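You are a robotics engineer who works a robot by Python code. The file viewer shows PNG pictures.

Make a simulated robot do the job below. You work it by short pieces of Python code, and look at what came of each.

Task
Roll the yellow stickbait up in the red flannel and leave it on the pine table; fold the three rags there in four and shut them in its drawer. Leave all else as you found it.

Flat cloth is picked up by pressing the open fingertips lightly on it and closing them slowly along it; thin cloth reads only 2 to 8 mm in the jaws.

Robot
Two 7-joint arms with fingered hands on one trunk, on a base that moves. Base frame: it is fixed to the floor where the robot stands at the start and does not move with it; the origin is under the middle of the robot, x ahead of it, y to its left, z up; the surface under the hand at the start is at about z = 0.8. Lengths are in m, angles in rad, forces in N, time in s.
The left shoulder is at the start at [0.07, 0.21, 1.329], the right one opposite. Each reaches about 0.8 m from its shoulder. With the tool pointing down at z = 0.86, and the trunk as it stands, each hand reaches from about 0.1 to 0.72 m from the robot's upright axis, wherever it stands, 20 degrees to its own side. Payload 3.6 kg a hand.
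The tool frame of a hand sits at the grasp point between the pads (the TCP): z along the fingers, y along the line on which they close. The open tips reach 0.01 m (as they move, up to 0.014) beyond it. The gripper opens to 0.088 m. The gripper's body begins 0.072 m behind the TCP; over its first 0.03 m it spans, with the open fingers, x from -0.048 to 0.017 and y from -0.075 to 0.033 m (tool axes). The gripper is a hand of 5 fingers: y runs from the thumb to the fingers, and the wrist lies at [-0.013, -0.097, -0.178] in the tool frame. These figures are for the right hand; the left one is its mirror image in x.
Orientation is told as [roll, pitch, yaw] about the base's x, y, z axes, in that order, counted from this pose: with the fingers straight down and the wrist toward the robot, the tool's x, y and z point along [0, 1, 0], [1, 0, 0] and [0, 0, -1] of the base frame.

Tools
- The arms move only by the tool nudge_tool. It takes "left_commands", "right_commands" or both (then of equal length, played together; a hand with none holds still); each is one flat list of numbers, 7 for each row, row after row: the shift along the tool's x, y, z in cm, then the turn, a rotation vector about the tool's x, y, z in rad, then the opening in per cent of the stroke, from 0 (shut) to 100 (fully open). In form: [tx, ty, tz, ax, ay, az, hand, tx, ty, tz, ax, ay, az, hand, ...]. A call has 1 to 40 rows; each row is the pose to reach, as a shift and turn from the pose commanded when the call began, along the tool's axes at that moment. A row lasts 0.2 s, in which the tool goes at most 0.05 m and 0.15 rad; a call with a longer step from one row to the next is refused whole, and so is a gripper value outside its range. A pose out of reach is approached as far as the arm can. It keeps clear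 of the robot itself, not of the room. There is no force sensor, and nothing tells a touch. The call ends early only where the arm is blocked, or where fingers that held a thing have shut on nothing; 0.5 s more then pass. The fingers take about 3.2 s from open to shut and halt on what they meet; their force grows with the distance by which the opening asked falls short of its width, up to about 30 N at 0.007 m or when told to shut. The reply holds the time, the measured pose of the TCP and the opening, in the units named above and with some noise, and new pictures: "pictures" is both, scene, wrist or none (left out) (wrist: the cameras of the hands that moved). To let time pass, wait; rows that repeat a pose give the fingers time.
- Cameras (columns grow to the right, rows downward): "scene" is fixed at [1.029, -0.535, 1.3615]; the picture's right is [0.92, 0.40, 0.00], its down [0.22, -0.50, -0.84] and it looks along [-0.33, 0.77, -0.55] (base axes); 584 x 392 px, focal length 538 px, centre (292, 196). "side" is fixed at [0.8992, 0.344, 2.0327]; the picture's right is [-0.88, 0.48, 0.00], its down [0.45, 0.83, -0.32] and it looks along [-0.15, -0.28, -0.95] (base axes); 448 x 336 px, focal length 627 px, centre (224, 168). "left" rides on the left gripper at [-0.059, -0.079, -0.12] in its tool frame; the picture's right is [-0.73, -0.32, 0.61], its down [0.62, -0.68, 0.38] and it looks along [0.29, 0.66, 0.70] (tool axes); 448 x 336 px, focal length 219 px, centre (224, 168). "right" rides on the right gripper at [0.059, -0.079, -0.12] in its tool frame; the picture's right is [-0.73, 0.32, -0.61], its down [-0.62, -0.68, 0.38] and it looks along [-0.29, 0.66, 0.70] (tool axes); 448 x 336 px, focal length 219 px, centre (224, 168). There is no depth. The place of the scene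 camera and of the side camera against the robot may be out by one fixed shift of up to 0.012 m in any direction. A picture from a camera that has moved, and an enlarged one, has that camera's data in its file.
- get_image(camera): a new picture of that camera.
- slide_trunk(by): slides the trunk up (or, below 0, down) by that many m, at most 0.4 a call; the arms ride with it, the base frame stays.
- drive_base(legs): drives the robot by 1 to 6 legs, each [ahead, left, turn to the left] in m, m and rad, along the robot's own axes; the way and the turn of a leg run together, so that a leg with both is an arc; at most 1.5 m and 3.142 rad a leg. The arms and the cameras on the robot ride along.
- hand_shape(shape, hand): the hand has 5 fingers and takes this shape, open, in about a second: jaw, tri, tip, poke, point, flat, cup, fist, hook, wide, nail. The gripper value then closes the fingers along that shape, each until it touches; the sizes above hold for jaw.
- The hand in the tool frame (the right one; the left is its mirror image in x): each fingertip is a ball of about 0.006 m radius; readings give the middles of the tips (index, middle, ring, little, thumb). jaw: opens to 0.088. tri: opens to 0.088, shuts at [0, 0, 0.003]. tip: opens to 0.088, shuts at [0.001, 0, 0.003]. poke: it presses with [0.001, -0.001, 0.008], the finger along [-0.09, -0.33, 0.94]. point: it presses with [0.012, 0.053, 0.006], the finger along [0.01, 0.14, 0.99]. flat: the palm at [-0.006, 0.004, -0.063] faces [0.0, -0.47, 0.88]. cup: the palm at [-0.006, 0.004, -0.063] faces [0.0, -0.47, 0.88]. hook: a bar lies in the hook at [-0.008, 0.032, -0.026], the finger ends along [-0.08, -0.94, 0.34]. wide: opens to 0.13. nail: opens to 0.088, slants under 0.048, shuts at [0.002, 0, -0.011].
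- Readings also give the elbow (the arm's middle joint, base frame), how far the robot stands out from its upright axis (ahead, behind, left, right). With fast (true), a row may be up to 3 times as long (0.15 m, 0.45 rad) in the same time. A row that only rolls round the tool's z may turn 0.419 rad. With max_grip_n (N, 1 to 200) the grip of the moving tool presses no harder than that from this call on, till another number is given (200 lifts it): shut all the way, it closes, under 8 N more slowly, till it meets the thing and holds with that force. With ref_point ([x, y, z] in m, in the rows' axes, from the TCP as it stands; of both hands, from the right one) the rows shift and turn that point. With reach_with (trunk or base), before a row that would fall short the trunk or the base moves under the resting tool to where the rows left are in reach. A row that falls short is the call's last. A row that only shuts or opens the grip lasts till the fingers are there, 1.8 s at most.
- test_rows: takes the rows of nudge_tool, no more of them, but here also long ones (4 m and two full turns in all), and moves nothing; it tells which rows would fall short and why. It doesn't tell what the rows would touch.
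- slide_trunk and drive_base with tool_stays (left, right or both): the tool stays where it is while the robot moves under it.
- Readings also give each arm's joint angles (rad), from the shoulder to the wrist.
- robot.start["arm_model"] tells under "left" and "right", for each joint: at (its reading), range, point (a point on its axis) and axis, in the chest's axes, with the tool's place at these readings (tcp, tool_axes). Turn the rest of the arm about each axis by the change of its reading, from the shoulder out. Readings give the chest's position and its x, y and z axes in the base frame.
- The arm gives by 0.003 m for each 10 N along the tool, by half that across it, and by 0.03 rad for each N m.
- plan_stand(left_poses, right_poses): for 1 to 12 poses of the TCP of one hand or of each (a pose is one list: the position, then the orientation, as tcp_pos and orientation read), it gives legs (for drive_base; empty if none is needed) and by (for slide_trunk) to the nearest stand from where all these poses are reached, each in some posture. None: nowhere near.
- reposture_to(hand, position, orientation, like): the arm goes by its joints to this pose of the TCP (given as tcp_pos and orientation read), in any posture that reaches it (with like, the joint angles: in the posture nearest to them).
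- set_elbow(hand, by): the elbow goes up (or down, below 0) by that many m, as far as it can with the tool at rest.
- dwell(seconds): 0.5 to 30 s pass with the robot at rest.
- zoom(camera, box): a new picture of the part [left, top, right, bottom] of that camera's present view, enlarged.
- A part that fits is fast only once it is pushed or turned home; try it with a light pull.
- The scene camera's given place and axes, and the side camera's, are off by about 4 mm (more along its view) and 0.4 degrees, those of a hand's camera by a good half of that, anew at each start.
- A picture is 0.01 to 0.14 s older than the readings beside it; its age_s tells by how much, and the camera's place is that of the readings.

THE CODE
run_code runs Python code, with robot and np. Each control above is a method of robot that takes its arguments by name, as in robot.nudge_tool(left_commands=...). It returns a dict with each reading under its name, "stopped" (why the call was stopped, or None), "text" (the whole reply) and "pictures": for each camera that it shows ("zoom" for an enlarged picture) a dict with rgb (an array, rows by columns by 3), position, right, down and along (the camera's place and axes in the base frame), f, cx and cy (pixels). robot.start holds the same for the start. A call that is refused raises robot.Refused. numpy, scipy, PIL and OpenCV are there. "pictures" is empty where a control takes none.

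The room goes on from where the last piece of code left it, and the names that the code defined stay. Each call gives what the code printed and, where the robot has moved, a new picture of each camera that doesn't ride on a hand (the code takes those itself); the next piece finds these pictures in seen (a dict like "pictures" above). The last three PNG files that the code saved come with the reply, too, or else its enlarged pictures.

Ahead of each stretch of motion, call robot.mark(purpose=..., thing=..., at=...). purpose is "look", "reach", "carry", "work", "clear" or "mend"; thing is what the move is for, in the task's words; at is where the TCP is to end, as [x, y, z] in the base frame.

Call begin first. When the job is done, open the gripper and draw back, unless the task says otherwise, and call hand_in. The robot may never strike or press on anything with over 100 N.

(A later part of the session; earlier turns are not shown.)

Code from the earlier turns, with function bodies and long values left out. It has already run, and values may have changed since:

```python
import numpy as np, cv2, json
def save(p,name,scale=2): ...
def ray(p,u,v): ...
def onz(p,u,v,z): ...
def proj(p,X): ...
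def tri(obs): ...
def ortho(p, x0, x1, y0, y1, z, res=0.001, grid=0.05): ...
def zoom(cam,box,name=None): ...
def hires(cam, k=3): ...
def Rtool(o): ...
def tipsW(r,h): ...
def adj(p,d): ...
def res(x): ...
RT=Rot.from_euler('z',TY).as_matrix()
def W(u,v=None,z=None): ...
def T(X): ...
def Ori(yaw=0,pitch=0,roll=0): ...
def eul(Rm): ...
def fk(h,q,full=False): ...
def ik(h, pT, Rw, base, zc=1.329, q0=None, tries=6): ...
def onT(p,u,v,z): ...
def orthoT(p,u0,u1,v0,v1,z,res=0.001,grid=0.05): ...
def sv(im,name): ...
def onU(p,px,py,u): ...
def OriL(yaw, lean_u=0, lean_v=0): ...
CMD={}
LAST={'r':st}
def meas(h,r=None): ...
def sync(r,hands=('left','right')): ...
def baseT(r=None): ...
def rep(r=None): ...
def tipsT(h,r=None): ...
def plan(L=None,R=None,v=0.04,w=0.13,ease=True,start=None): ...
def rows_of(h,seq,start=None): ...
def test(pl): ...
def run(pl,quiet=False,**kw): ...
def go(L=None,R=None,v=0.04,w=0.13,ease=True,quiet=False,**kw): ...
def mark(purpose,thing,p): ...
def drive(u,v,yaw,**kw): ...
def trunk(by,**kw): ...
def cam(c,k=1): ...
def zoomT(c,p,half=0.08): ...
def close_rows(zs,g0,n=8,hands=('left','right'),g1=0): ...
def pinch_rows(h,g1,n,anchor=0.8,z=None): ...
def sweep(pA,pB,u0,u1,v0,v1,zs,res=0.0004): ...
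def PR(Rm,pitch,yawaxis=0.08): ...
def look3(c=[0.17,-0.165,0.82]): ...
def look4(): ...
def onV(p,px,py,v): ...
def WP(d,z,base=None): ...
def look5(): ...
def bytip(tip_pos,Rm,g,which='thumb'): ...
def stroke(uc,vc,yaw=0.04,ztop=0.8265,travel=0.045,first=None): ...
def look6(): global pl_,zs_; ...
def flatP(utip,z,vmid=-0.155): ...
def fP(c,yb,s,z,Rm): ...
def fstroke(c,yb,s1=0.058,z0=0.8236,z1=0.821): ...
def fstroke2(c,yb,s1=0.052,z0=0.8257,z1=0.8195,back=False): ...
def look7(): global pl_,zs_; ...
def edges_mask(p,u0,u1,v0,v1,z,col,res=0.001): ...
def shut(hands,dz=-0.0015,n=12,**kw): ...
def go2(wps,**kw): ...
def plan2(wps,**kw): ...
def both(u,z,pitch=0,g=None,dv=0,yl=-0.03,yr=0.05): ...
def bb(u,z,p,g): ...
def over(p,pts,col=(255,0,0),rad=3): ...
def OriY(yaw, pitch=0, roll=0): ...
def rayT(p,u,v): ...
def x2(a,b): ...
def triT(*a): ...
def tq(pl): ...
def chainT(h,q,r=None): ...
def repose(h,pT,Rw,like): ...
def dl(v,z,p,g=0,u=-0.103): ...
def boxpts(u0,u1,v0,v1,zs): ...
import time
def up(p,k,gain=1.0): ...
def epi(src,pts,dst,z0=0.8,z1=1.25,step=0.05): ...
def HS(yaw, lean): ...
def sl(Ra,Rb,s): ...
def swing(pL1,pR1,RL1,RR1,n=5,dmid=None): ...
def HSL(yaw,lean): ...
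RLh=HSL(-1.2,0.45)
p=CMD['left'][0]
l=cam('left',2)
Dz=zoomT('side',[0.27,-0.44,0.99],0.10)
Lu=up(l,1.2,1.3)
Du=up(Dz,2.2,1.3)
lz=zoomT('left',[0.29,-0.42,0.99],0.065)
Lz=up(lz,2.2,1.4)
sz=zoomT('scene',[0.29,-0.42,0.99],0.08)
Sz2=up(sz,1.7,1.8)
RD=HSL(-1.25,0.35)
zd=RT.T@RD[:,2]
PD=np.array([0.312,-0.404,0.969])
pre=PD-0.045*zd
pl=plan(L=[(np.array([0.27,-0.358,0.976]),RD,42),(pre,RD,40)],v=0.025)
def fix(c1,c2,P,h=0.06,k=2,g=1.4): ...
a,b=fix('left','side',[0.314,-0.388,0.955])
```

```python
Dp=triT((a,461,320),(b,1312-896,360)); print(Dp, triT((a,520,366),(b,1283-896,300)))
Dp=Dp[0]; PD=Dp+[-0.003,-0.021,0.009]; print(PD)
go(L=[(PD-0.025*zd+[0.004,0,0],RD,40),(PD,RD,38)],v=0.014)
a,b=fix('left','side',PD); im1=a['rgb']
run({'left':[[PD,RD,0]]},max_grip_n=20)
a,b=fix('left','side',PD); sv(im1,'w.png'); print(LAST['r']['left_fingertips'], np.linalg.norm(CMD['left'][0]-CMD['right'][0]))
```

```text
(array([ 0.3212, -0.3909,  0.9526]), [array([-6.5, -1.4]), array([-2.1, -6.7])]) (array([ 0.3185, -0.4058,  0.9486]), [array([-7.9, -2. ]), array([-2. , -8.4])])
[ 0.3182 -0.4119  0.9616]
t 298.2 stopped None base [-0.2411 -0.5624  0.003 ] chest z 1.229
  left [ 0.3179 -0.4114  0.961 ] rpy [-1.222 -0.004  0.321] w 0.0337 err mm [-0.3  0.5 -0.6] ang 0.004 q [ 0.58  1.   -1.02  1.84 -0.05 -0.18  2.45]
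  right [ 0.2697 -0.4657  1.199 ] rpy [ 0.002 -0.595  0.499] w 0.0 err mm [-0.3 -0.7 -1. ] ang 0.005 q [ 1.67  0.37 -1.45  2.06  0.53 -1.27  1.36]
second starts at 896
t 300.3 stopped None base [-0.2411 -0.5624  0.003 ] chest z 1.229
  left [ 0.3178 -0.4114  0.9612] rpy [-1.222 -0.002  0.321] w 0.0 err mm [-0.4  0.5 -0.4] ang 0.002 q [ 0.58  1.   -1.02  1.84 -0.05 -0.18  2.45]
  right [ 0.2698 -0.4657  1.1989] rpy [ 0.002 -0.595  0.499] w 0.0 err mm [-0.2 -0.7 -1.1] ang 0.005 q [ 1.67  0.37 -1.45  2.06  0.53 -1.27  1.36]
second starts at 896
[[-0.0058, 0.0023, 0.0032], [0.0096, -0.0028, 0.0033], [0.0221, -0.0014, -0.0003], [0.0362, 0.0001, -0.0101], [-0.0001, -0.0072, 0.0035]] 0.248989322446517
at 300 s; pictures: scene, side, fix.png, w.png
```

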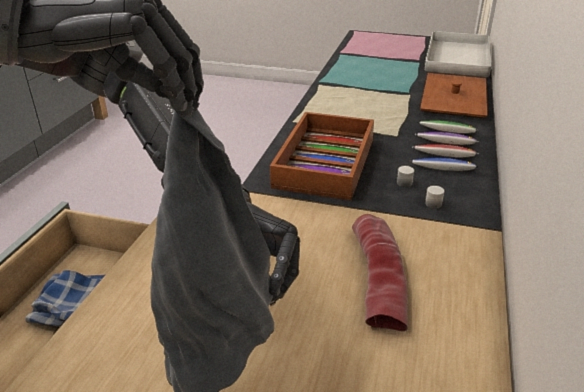

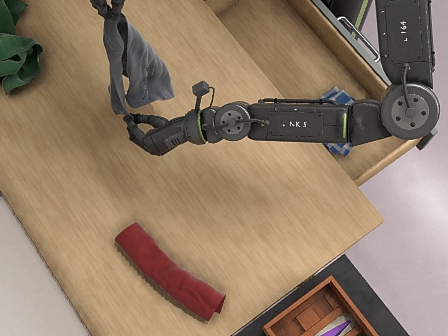

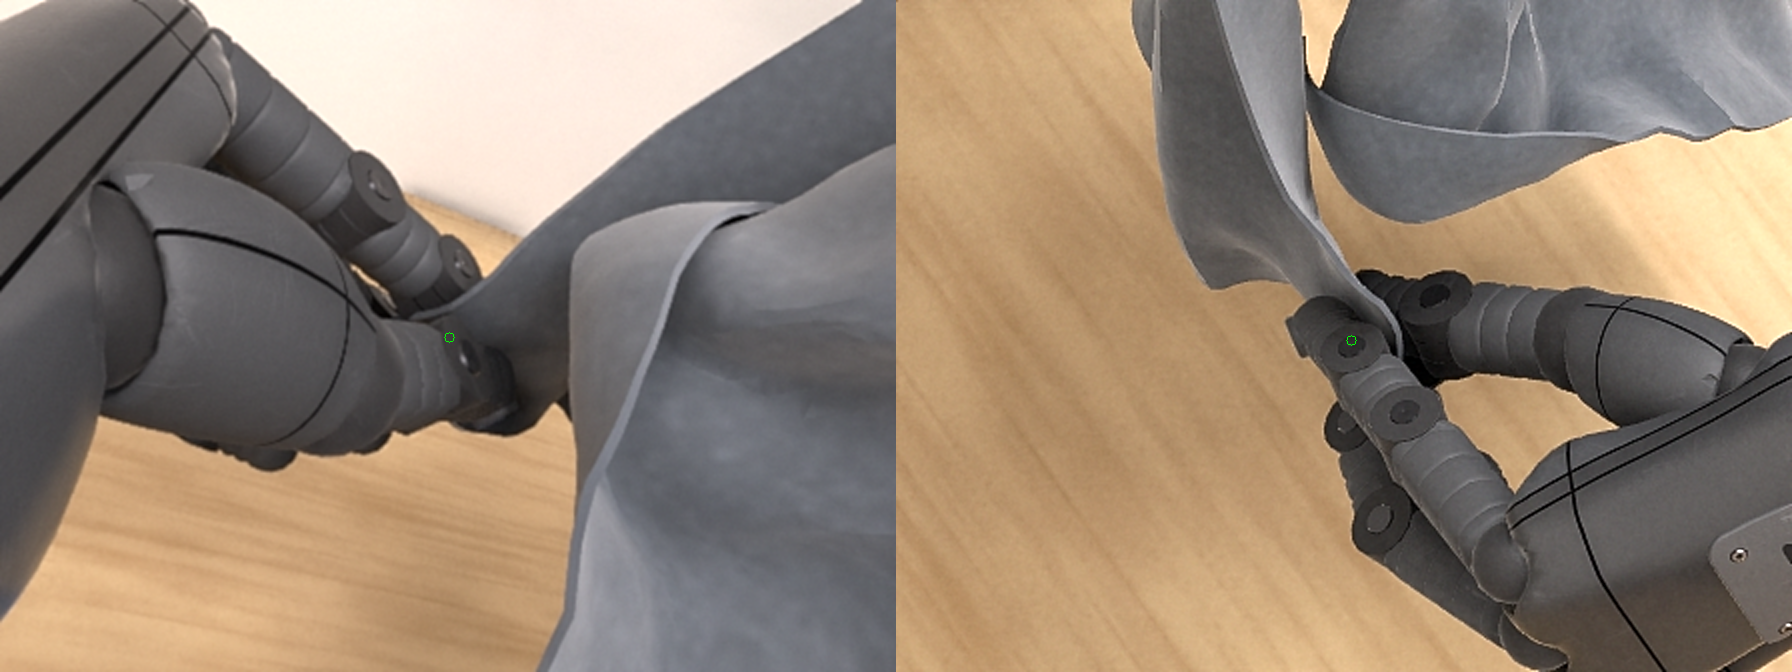

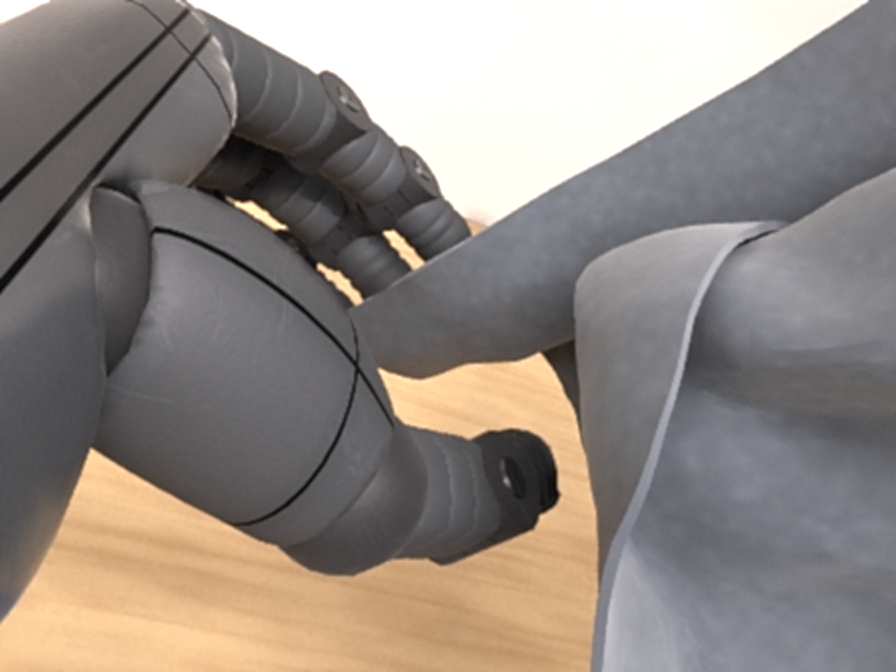

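```python
Ls,Rs=swing([0.33,-0.36,1.10],[0.33,-0.596,1.10],OriY(-0.45,-0.3),OriY(1.2,-0.5),dmid=0.012)
pl=plan(L=Ls,R=Rs,v=0.025,w=0.11); print(tq(pl))
mark('work','grey rag',[0.33,-0.596,1.10])
run(pl)
time.sleep(1.0)
S=cam('scene',2); D=cam('side',2); l=cam('left',2); r_=cam('right',2)
sv(up(S,1,1.4)['rgb'],'s.png'); sv(np.hstack([up(l,1,1.3)['rgb'],up(r_,1,1.3)['rgb']]),'w.png'); sv(up(D,1,1.2)['rgb'],'d.png')
```

```text
(14, 'every row is in reach')
t 305.0 stopped None base [-0.2411 -0.5624  0.003 ] chest z 1.228
  left [ 0.3294 -0.3603  1.0994] rpy [ 0.    -0.297 -0.452] w 0.0 err mm [-0.6 -0.3 -0.6] ang 0.004 q [ 2.37  0.9  -2.56  1.98  1.03 -0.32  1.04]
  right [ 0.3299 -0.5979  1.0997] rpy [ 0.002 -0.499  1.2  ] w 0.0 err mm [-0.1 -1.9 -0.3] ang 0.002 q [ 1.48  0.79 -1.49  1.67  2.09 -0.54 -0.65]
at 306 s; pictures: scene, side, s.png, w.png, d.png
```

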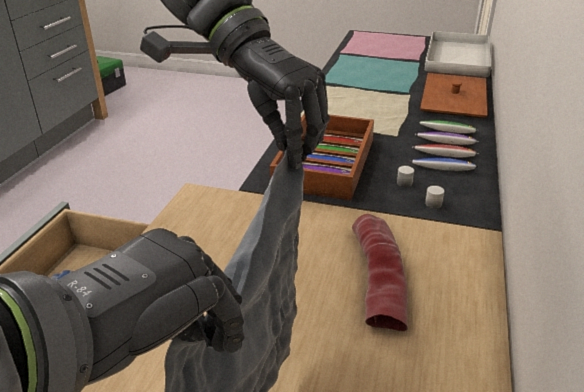

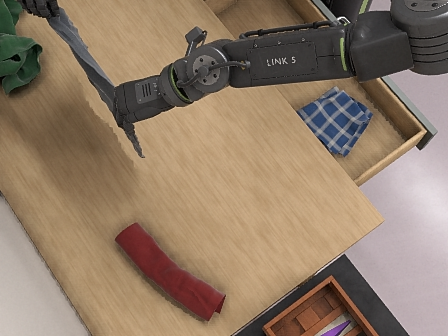

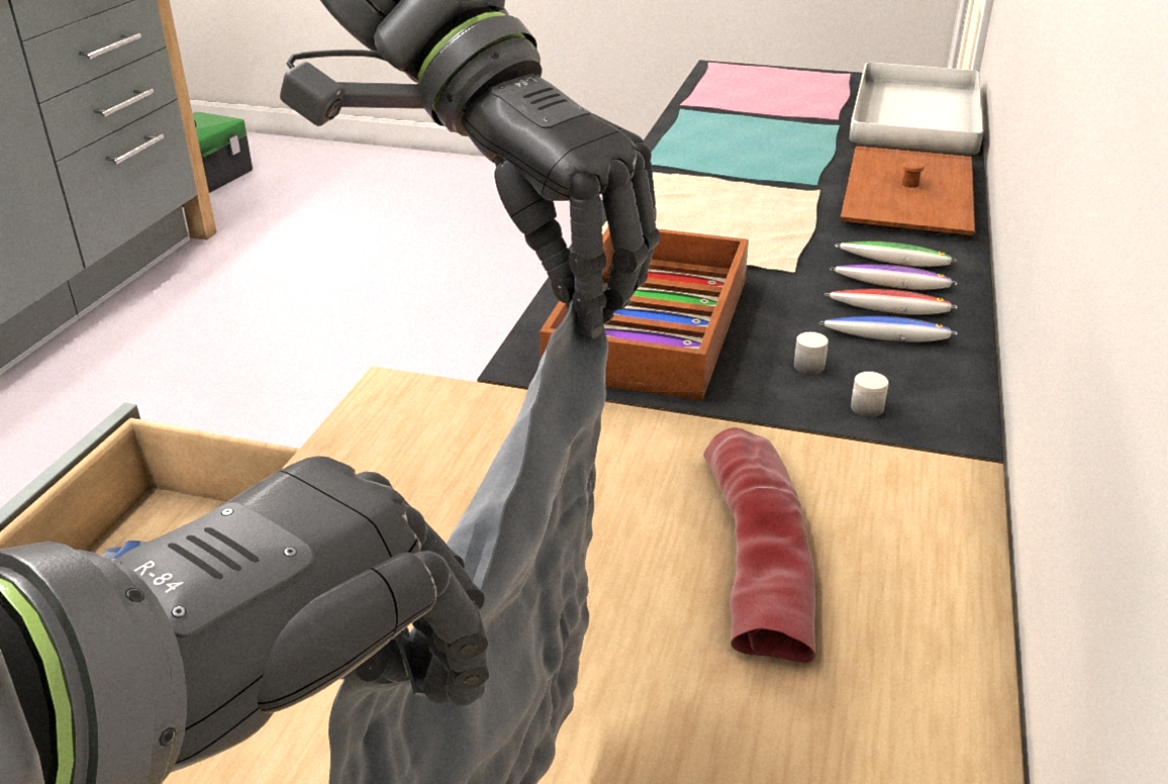

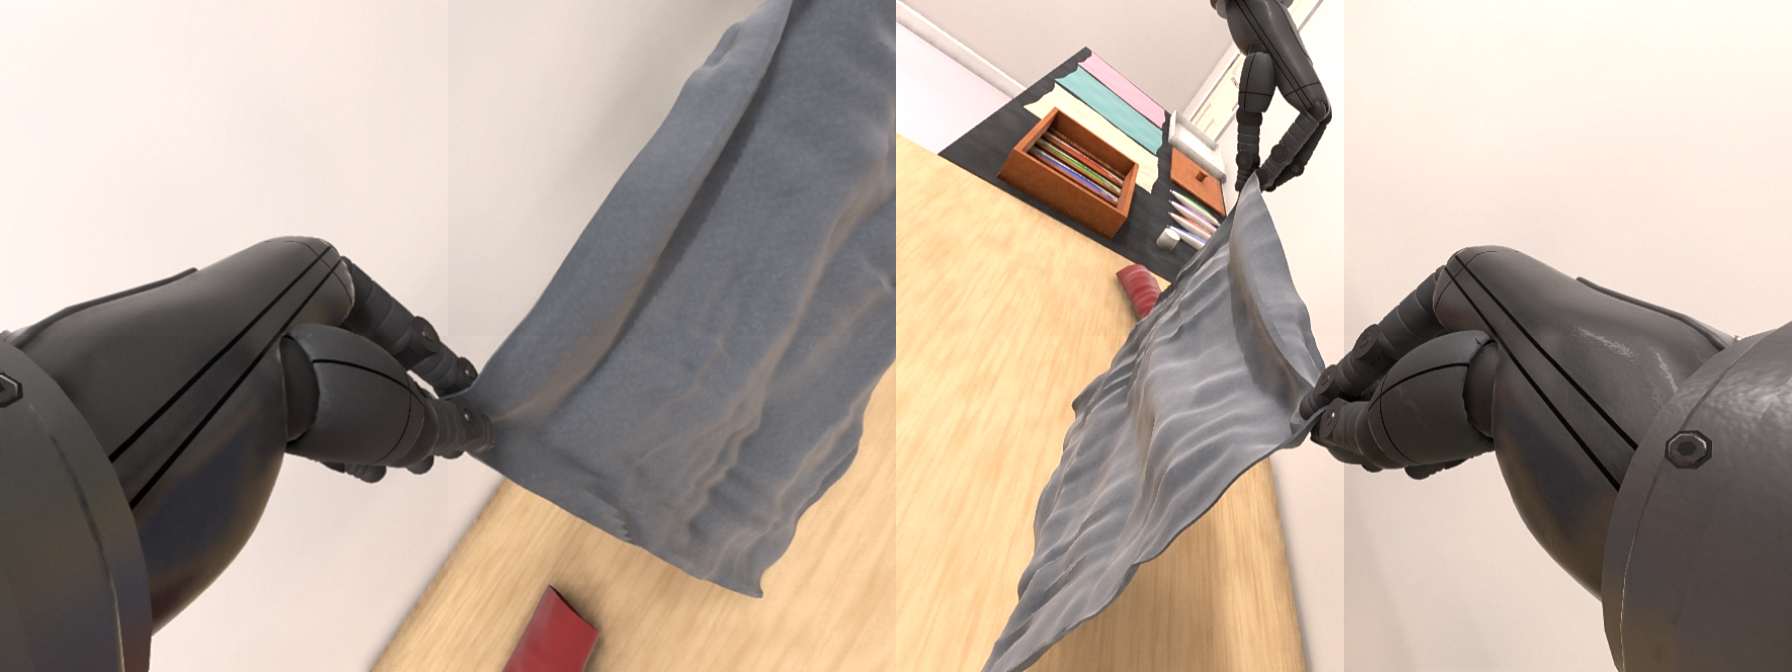

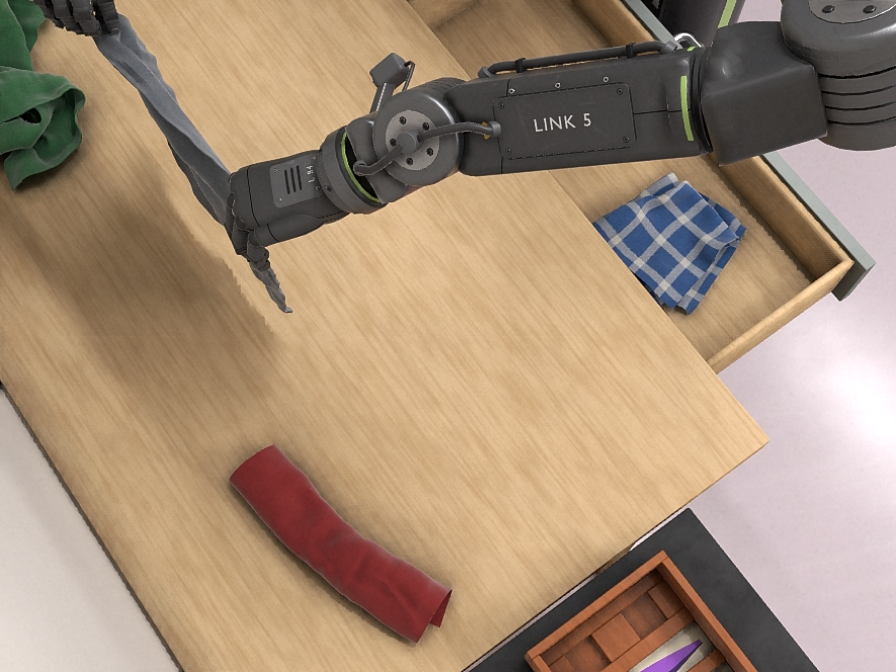

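```python
print('B',triT((D,291,311),(l,760,595)))
RRc=OriY(1.2,-0.5)
def cw(u,z,pl_=-0.3,g=0,RR=None,vl=-0.36,vr=-0.596,yl=-0.45): return (np.array([u,vl,z]),OriL(yl,pl_),g),(np.array([u,vr,z]),RR if RR is not None else RRc,g)
ph1=[cw(0.335,1.07),cw(0.30,1.04),cw(0.24,0.985),cw(0.18,0.925),cw(0.165,0.905)]
ph2=[cw(0.21,0.90,-0.15),cw(0.27,0.87,0.05),cw(0.31,0.825,0.25)]
pl=plan2(ph1,v=0.022); print(tq(pl)); print(tq(plan2(ph1+ph2,v=0.03)))
```

```text
B (array([ 0.3206, -0.3804,  0.8446]), [array([-0.4, -0.2]), array([0.2, 0.8])])
(14, 'every row is in reach')
(17, 'every row is in reach')
at 307 s; pictures: scene, side
```

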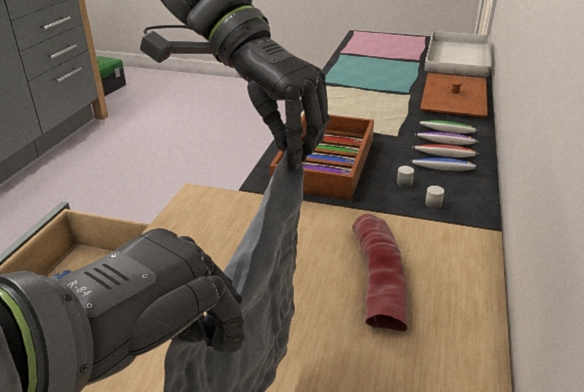

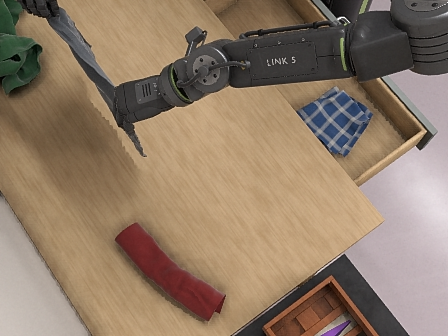

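```python
ph1=[cw(0.375,1.08),cw(0.36,1.055),cw(0.305,1.032),cw(0.245,0.98),cw(0.19,0.925),cw(0.175,0.905)]
pl=plan2(ph1,v=0.022); print(tq(pl))
mark('work','grey rag',[0.175,-0.596,0.905])
run(pl)
D=cam('side',2); S=cam('scene',2); l=cam('left',2); r_=cam('right',2)
sv(orthoT(up(D,1,1.25),0.05,0.5,-0.75,-0.22,0.80,res=0.0006),'o.png'); sv(np.hstack([up(l,1,1.3)['rgb'],up(r_,1,1.3)['rgb']]),'w.png')
```

```text
(17, 'every row is in reach')
t 310.7 stopped None base [-0.2411 -0.5624  0.003 ] chest z 1.2287
  left [ 0.1741 -0.3599  0.9044] rpy [ 0.131 -0.272 -0.468] w 0.0 err mm [-0.9  0.1 -0.6] ang 0.004 q [ 1.38  1.25 -2.13  2.37 -0.14 -0.81  1.44]
  right [ 0.1742 -0.5978  0.9044] rpy [-0.    -0.499  1.2  ] w 0.0 err mm [-0.8 -1.8 -0.6] ang 0.001 q [ 1.47  0.85 -2.22  2.05  1.9   0.23 -0.7 ]
at 311 s; pictures: scene, side, o.png, w.png
```

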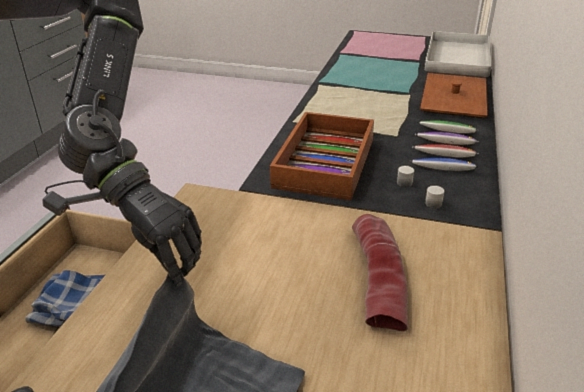

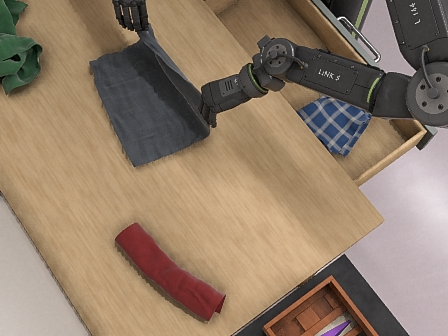

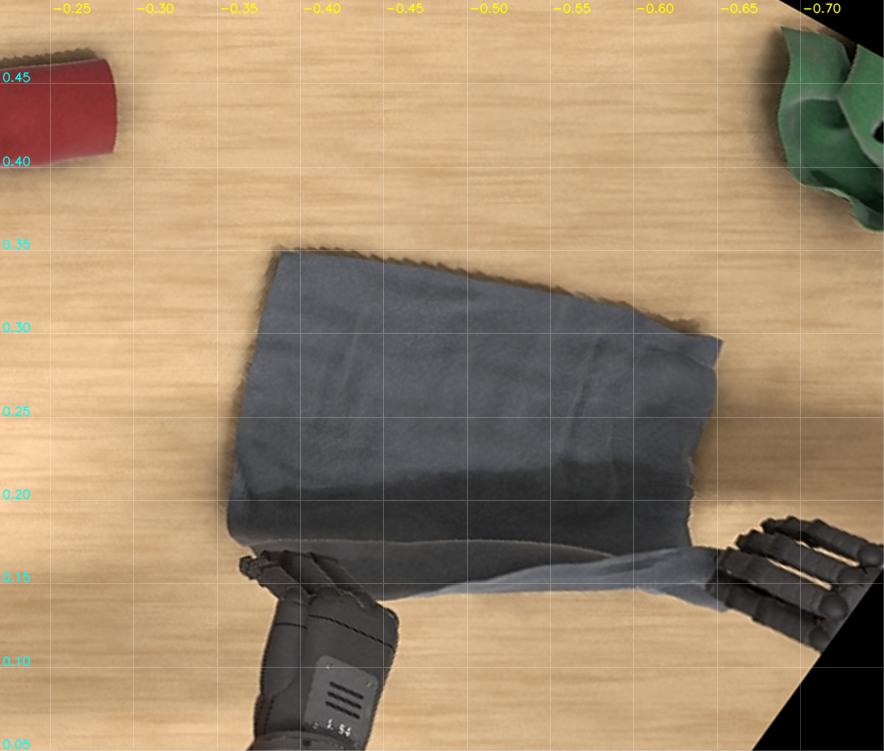

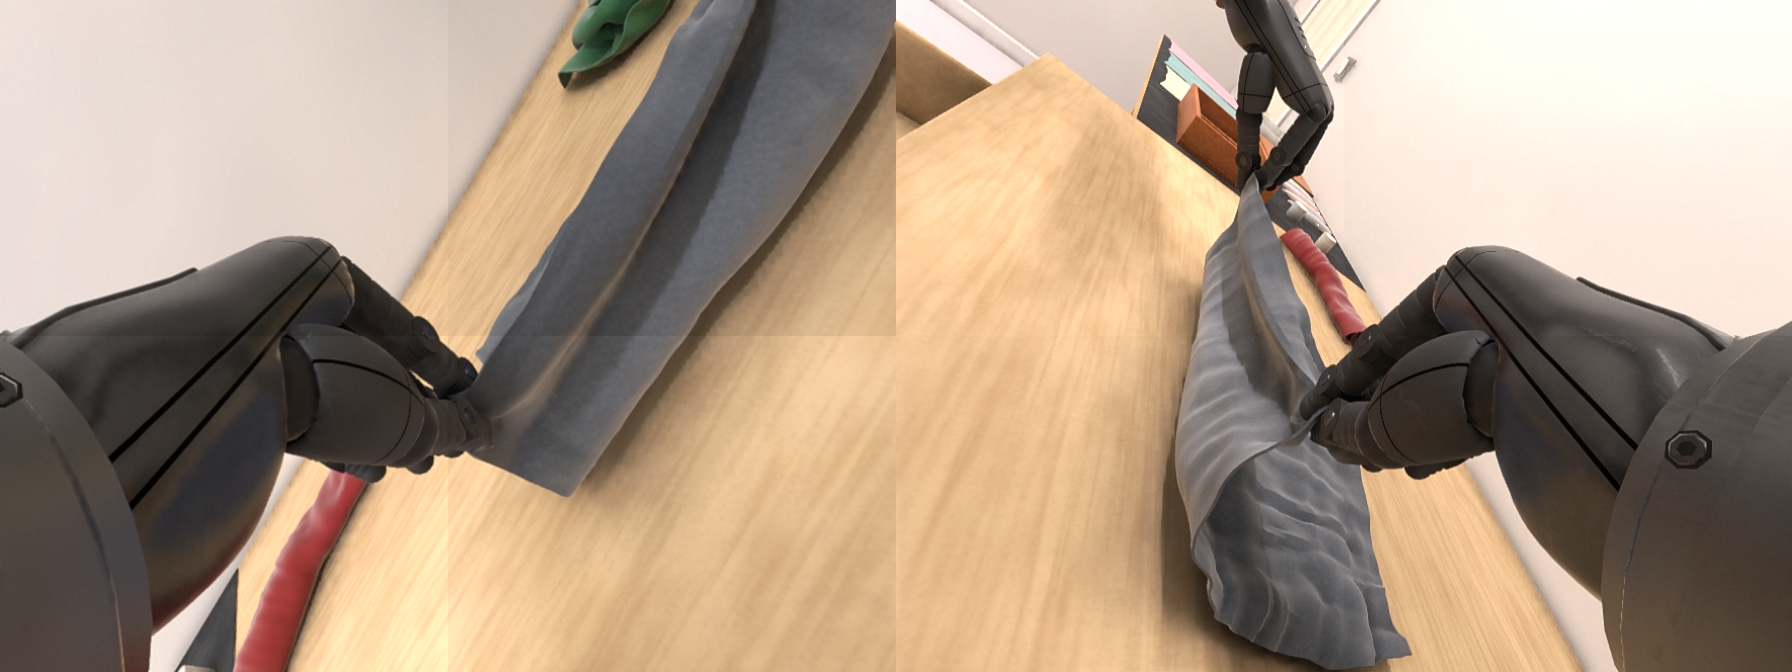

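```python
Lw=[(np.array([0.235,-0.376,0.903]),OriL(-0.45,-0.05),0),(np.array([0.295,-0.392,0.866]),OriL(-0.45,0.2),0),(np.array([0.327,-0.399,0.824]),OriL(-0.45,0.35),0)]
Rw=[(np.array([0.207,-0.611,0.903]),OriY(1.2,-0.5),0),(np.array([0.256,-0.626,0.866]),OriY(1.2,-0.5),0),(np.array([0.284,-0.633,0.826]),OriY(1.2,-0.5),0)]
pl=plan(L=Lw,R=Rw,v=0.018); print(tq(pl))
mark('work','grey rag',Rw[-1][0])
run(pl)
D=cam('side',2); S=cam('scene',2); l=cam('left',2); r_=cam('right',2)
sv(orthoT(up(D,1,1.25),0.05,0.5,-0.75,-0.22,0.80,res=0.0006),'o.png'); sv(np.hstack([up(l,1,1.3)['rgb'],up(r_,1,1.3)['rgb']]),'w.png')
```

```text
(12, 'every row is in reach')
t 313.5 stopped None base [-0.2411 -0.5624  0.003 ] chest z 1.229
  left [ 0.3267 -0.3998  0.823 ] rpy [-0.16   0.314 -0.473] w 0.0 err mm [-0.3 -0.8 -1. ] ang 0.004 q [ 1.41  0.56 -2.03  1.23  1.71 -0.66  0.23]
  right [ 0.2831 -0.6352  0.8255] rpy [ 0.002 -0.499  1.2  ] w 0.0 err mm [-0.9 -2.2 -0.5] ang 0.002 q [ 1.33  0.63 -2.23  1.4   0.79  0.46  0.49]
at 313 s; pictures: scene, side, o.png, w.png
```

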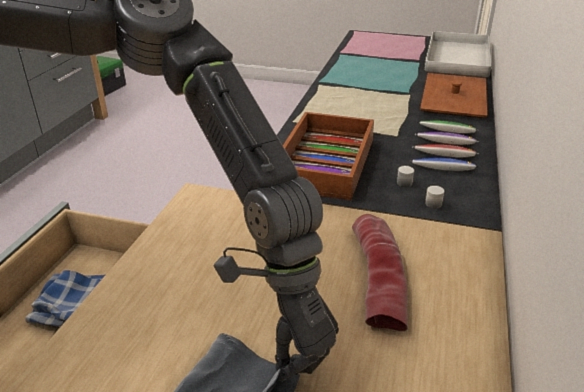

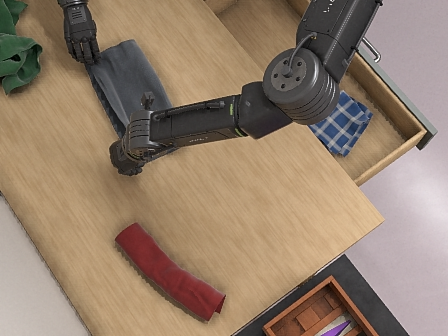

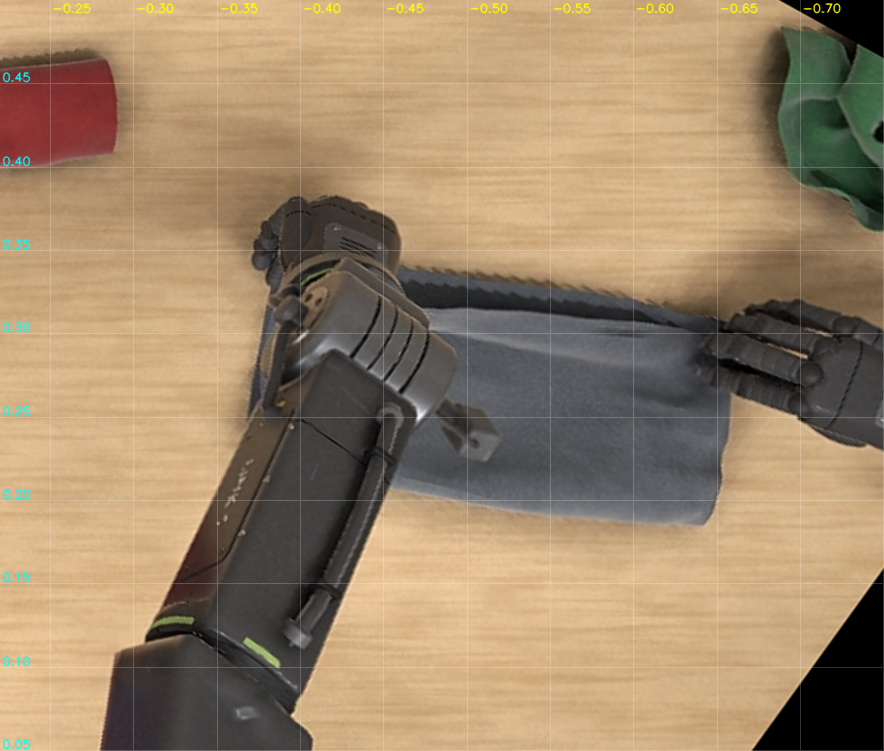

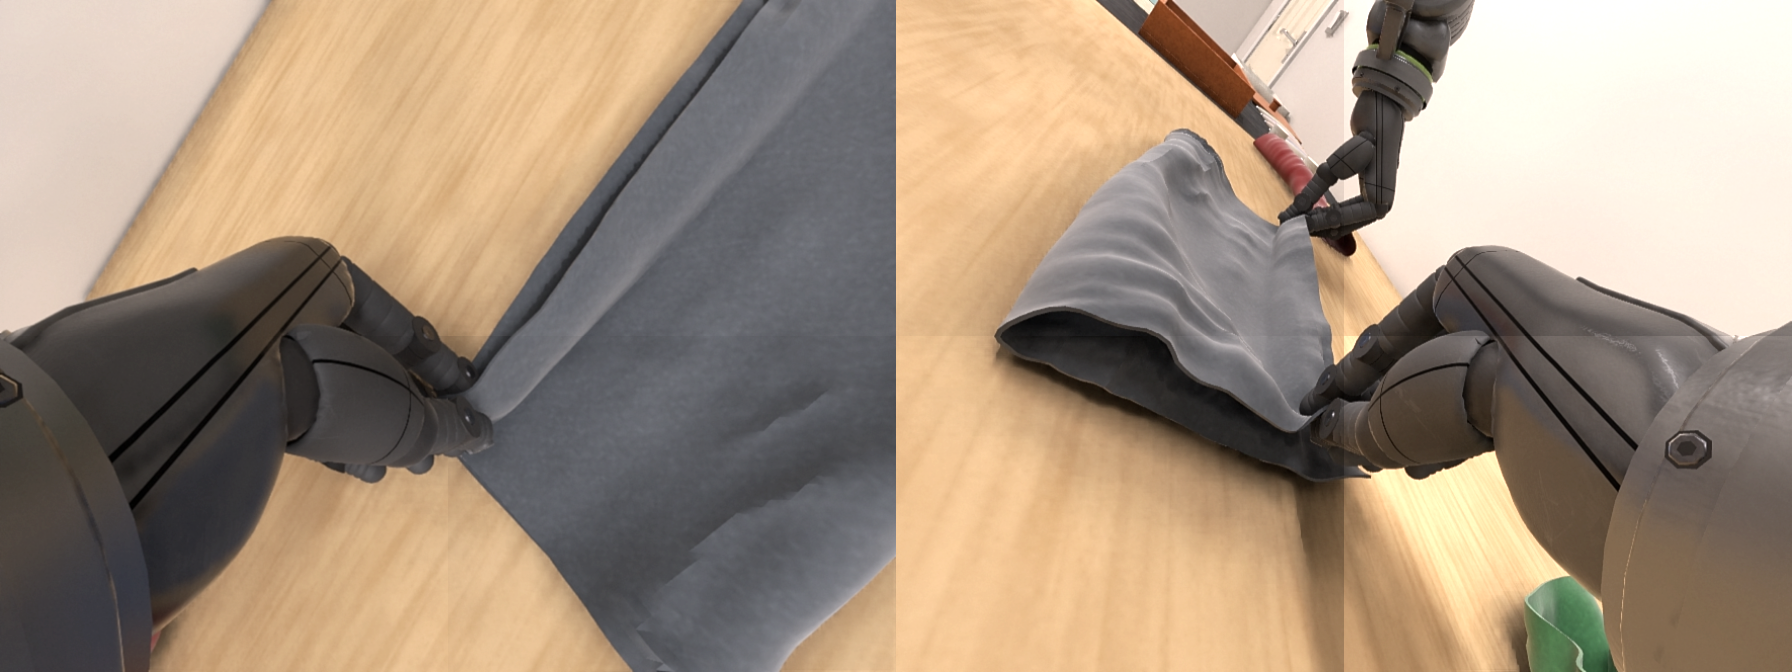

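```python
RLe=OriL(-0.45,0.4); RRe=OriY(1.2,-0.5)
mark('work','grey rag',[0.29,-0.634,0.82])
go(L=[(np.array([0.337,-0.40,0.817]),RLe,0)],R=[(np.array([0.29,-0.634,0.82]),RRe,0)],v=0.006,quiet=True)
mark('clear','grey rag',[0.30,-0.685,0.89])
Lw=[(np.array([0.339,-0.399,0.819]),RLe,22),(np.array([0.36,-0.39,0.828]),OriL(-0.5,0.3),30),(np.array([0.36,-0.395,0.89]),OriL(-0.5,0.05),45)]
Rw=[(np.array([0.291,-0.636,0.823]),RRe,22),(np.array([0.302,-0.664,0.838]),RRe,30),(np.array([0.285,-0.69,0.90]),OriY(1.05,-0.35),45)]
pl=plan(L=Lw,R=Rw,v=[0.008,0.01,0.025]); print(tq(pl)); run(pl)
D=cam('side',2); S=cam('scene',2); l=cam('left',2); r_=cam('right',2)
sv(orthoT(up(D,1,1.25),0.05,0.5,-0.75,-0.22,0.80,res=0.0006),'o.png'); sv(np.hstack([up(l,1,1.3)['rgb'],up(r_,1,1.3)['rgb']]),'w.png')
```

```text
(11, 'every row is in reach')
t 319.1 stopped None base [-0.2411 -0.5624  0.003 ] chest z 1.2292
  left [ 0.3595 -0.3949  0.8893] rpy [-0.024  0.042 -0.499] w 0.0389 err mm [-0.5  0.1 -0.7] ang 0.002 q [ 1.57  0.67 -2.08  1.47  1.32 -0.48  0.51]
  right [ 0.2841 -0.6912  0.8995] rpy [ 0.    -0.346  1.047] w 0.0393 err mm [-0.9 -1.2 -0.5] ang 0.005 q [ 1.62  0.84 -2.3   1.73  0.63  0.16  0.77]
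at 319 s; pictures: scene, side, o.png, w.png
```

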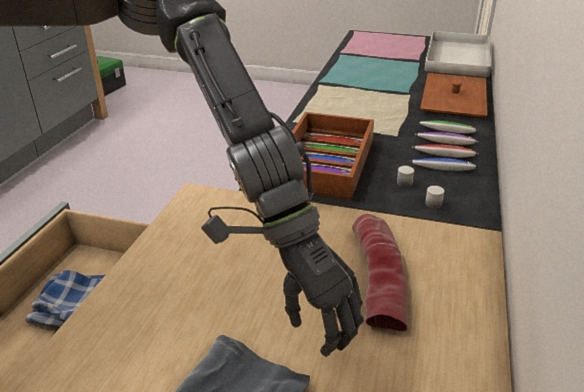

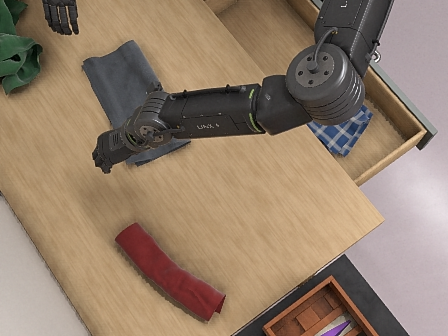

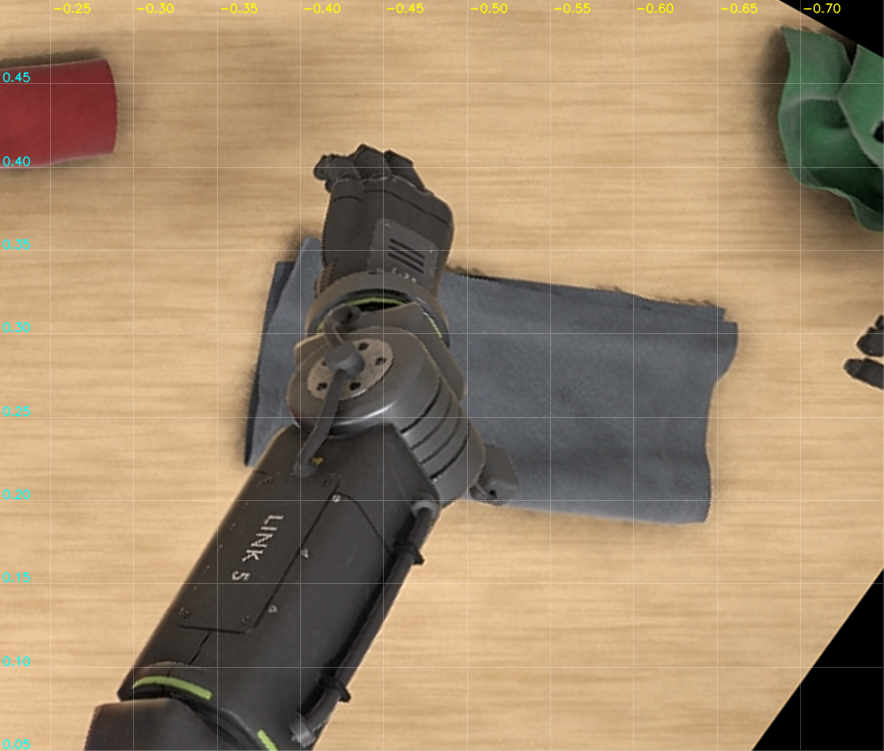

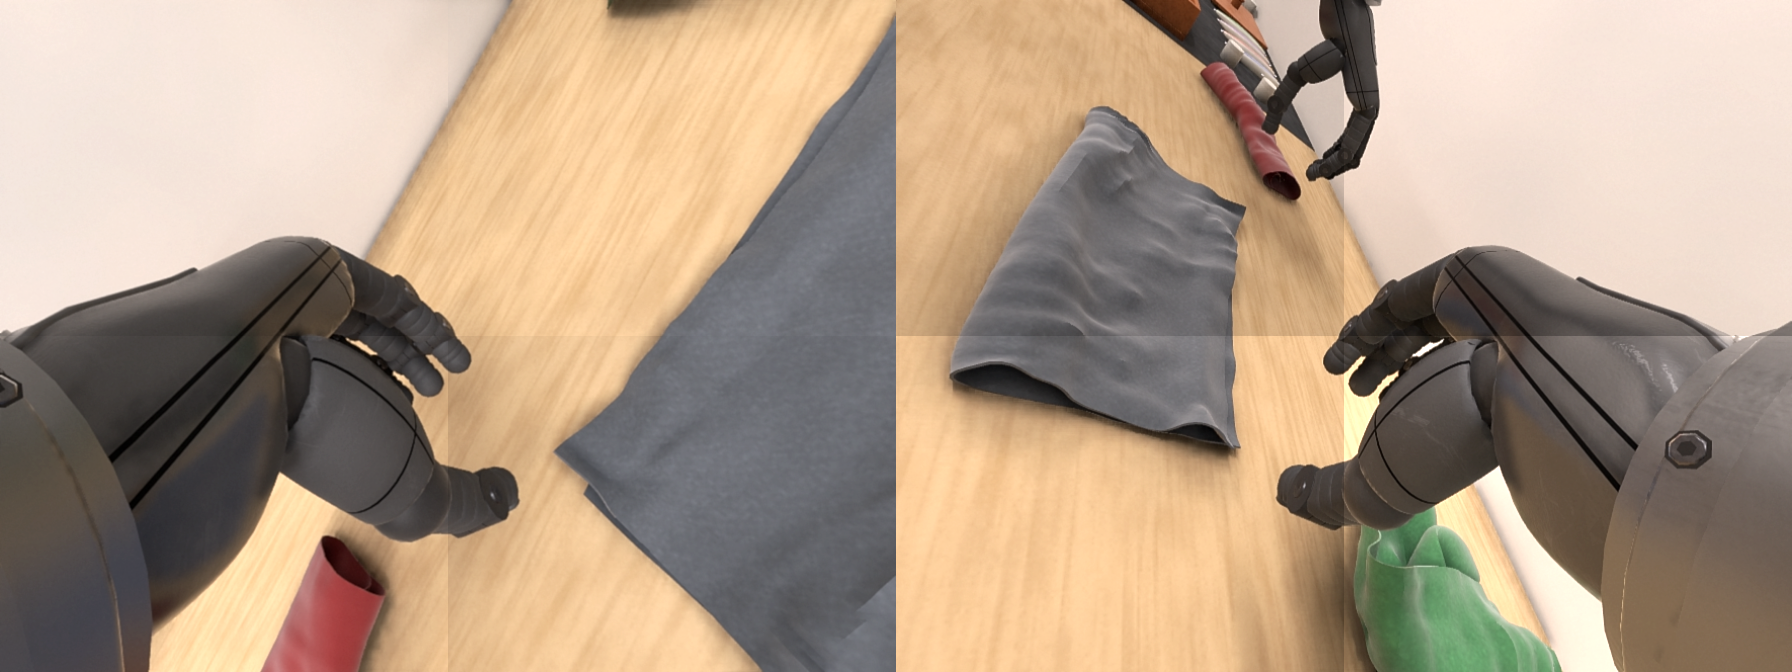

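```python
RL=OriY(-1.69,0); P=np.array([0.258,-0.509,0.8095])
mark('reach','grey rag',P)
pl=plan(L=[(np.array([0.30,-0.46,0.885]),OriY(-1.25,0),60),(P+[0.002,0.003,0.035],RL,66),(P+[0,0,0.006],RL,66),(P,RL,66)],v=[0.035,0.03,0.014,0.005]); print(tq(pl))
run(pl,max_grip_n=20); print(tipsT('left'))
mark('work','grey rag',P)
run({'left':[[P,RL,0]]}); print(LAST['r']['left_fingertips'])
D=cam('side',2); l=cam('left',2); r_=cam('right',2)
sv(orthoT(up(D,1,1.25),0.1,0.42,-0.72,-0.3,0.80,res=0.0006),'o.png'); sv(np.hstack([up(l,1,1.3)['rgb'],up(r_,1,1.3)['rgb']]),'w.png')
```

```text
(14, 'every row is in reach')
t 322.1 stopped None base [-0.2411 -0.5624  0.003 ] chest z 1.2287
  left [ 0.257  -0.5093  0.8108] rpy [ 0.003 -0.002 -1.693] w 0.0571 err mm [-1.  -0.3  1.3] ang 0.005 q [ 1.2   0.49 -1.77  1.3   2.01 -0.77 -1.22]
  right [ 0.2839 -0.6919  0.9   ] rpy [-0.002 -0.346  1.047] w 0.0393 err mm [-1.1 -1.9  0. ] ang 0.006 q [ 1.63  0.84 -2.3   1.73  0.63  0.16  0.77]
[[ 0.2476 -0.5438  0.808 ]
 [ 0.2613 -0.5447  0.8079]
 [ 0.2757 -0.5465  0.8104]
 [ 0.2877 -0.5504  0.8221]
 [ 0.2621 -0.4732  0.8085]]
t 325.6 stopped None base [-0.2411 -0.5624  0.003 ] chest z 1.2286
  left [ 0.2573 -0.5101  0.8126] rpy [ 0.005  0.    -1.692] w 0.0 err mm [-0.7 -1.1  3.1] ang 0.005 q [ 1.2   0.49 -1.77  1.3   2.01 -0.77 -1.22]
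  right [ 0.2836 -0.692   0.9001] rpy [-0.002 -0.347  1.047] w 0.0393 err mm [-1.4 -2.   0.1] ang 0.005 q [ 1.63  0.84 -2.3   1.72  0.63  0.16  0.77]
[[-0.0064, 0.004, 0.0029], [0.0119, 0.0027, 0.0039], [0.0242, -0.0013, 0.0013], [0.036, 0.0015, -0.0102], [0.0005, -0.0089, 0.0034]]
at 326 s; pictures: scene, side, o.png, w.png
```

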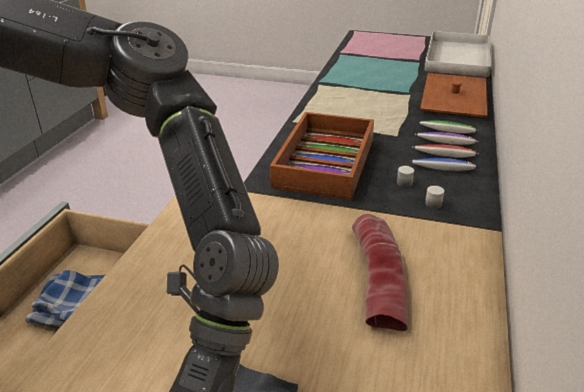

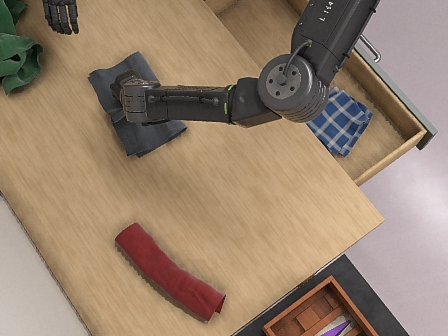

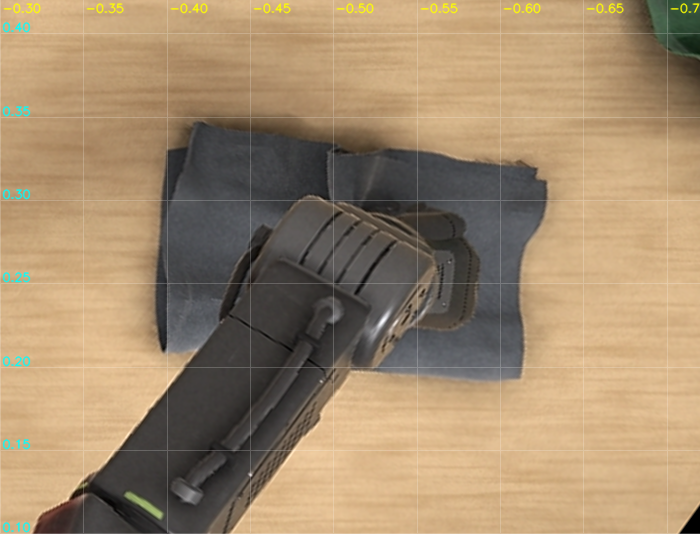

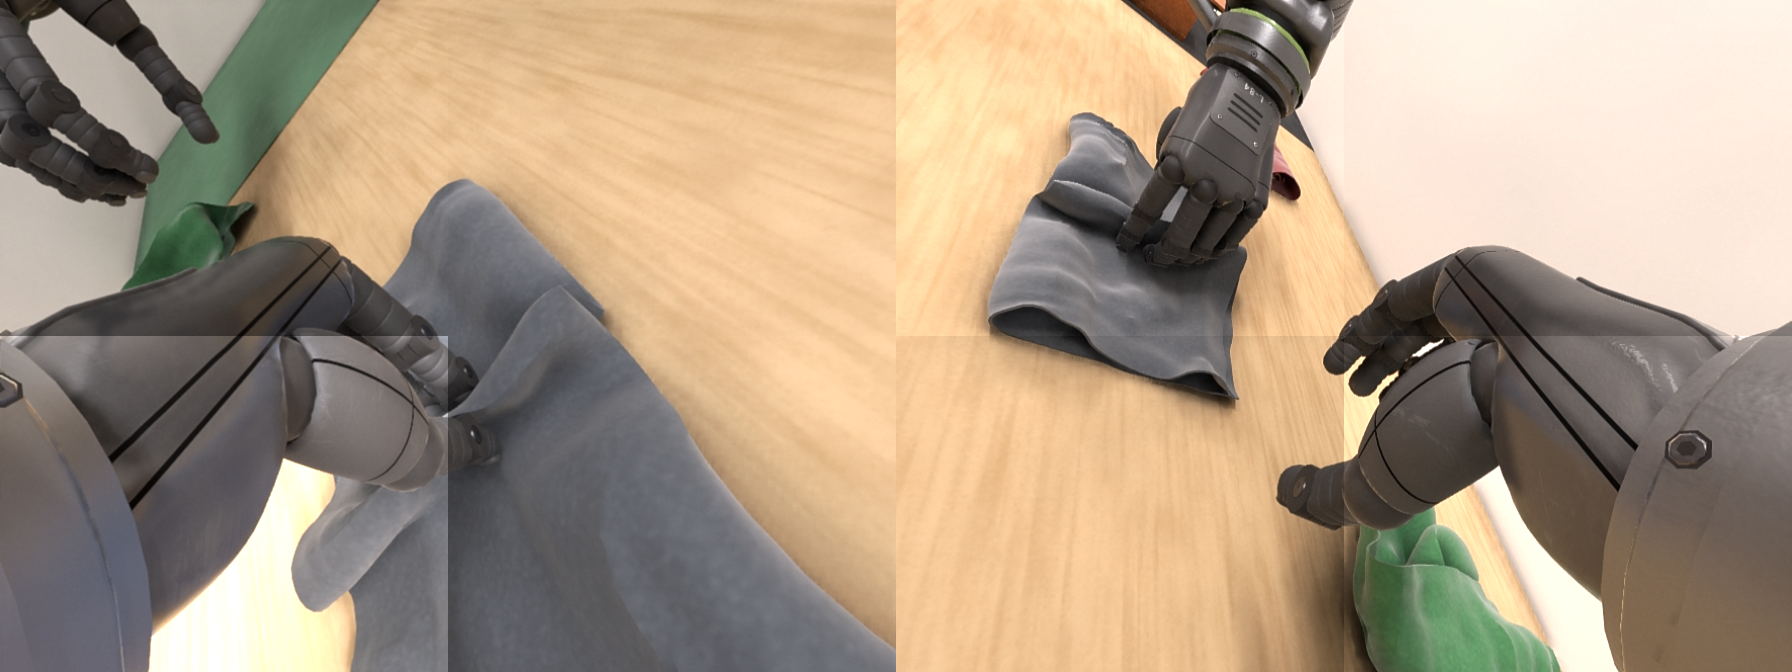

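```python
mark('work','grey rag',[0.23,-0.49,0.962])
go(L=[(P+[0,0,0.02],RL,0),(P+[-0.003,0,0.09],RL,0),(np.array([0.23,-0.49,0.962]),OriY(-1.6,0),0)],v=[0.008,0.018,0.02])
S=cam('scene',2); l=cam('left',2); r_=cam('right',2)
Sz=zoomT('scene',[0.23,-0.49,0.91],0.11)
sv(up(Sz,1.7,1.5)['rgb'],'s.png'); sv(np.hstack([up(l,1,1.3)['rgb'],up(r_,1,1.3)['rgb']]),'w.png')
```

```text
t 328.4 stopped None base [-0.2411 -0.5624  0.003 ] chest z 1.2274
  left [ 0.2295 -0.4897  0.9611] rpy [-0.004 -0.002 -1.603] w 0.0 err mm [-0.5  0.3 -0.9] ang 0.005 q [ 1.54  0.74 -1.8   1.77  1.96 -0.81 -0.8 ]
  right [ 0.2842 -0.6916  0.8999] rpy [ 0.    -0.346  1.047] w 0.0393 err mm [-0.8 -1.6 -0.1] ang 0.005 q [ 1.63  0.84 -2.31  1.73  0.63  0.16  0.77]
at 329 s; pictures: scene, side, s.png, w.png
```

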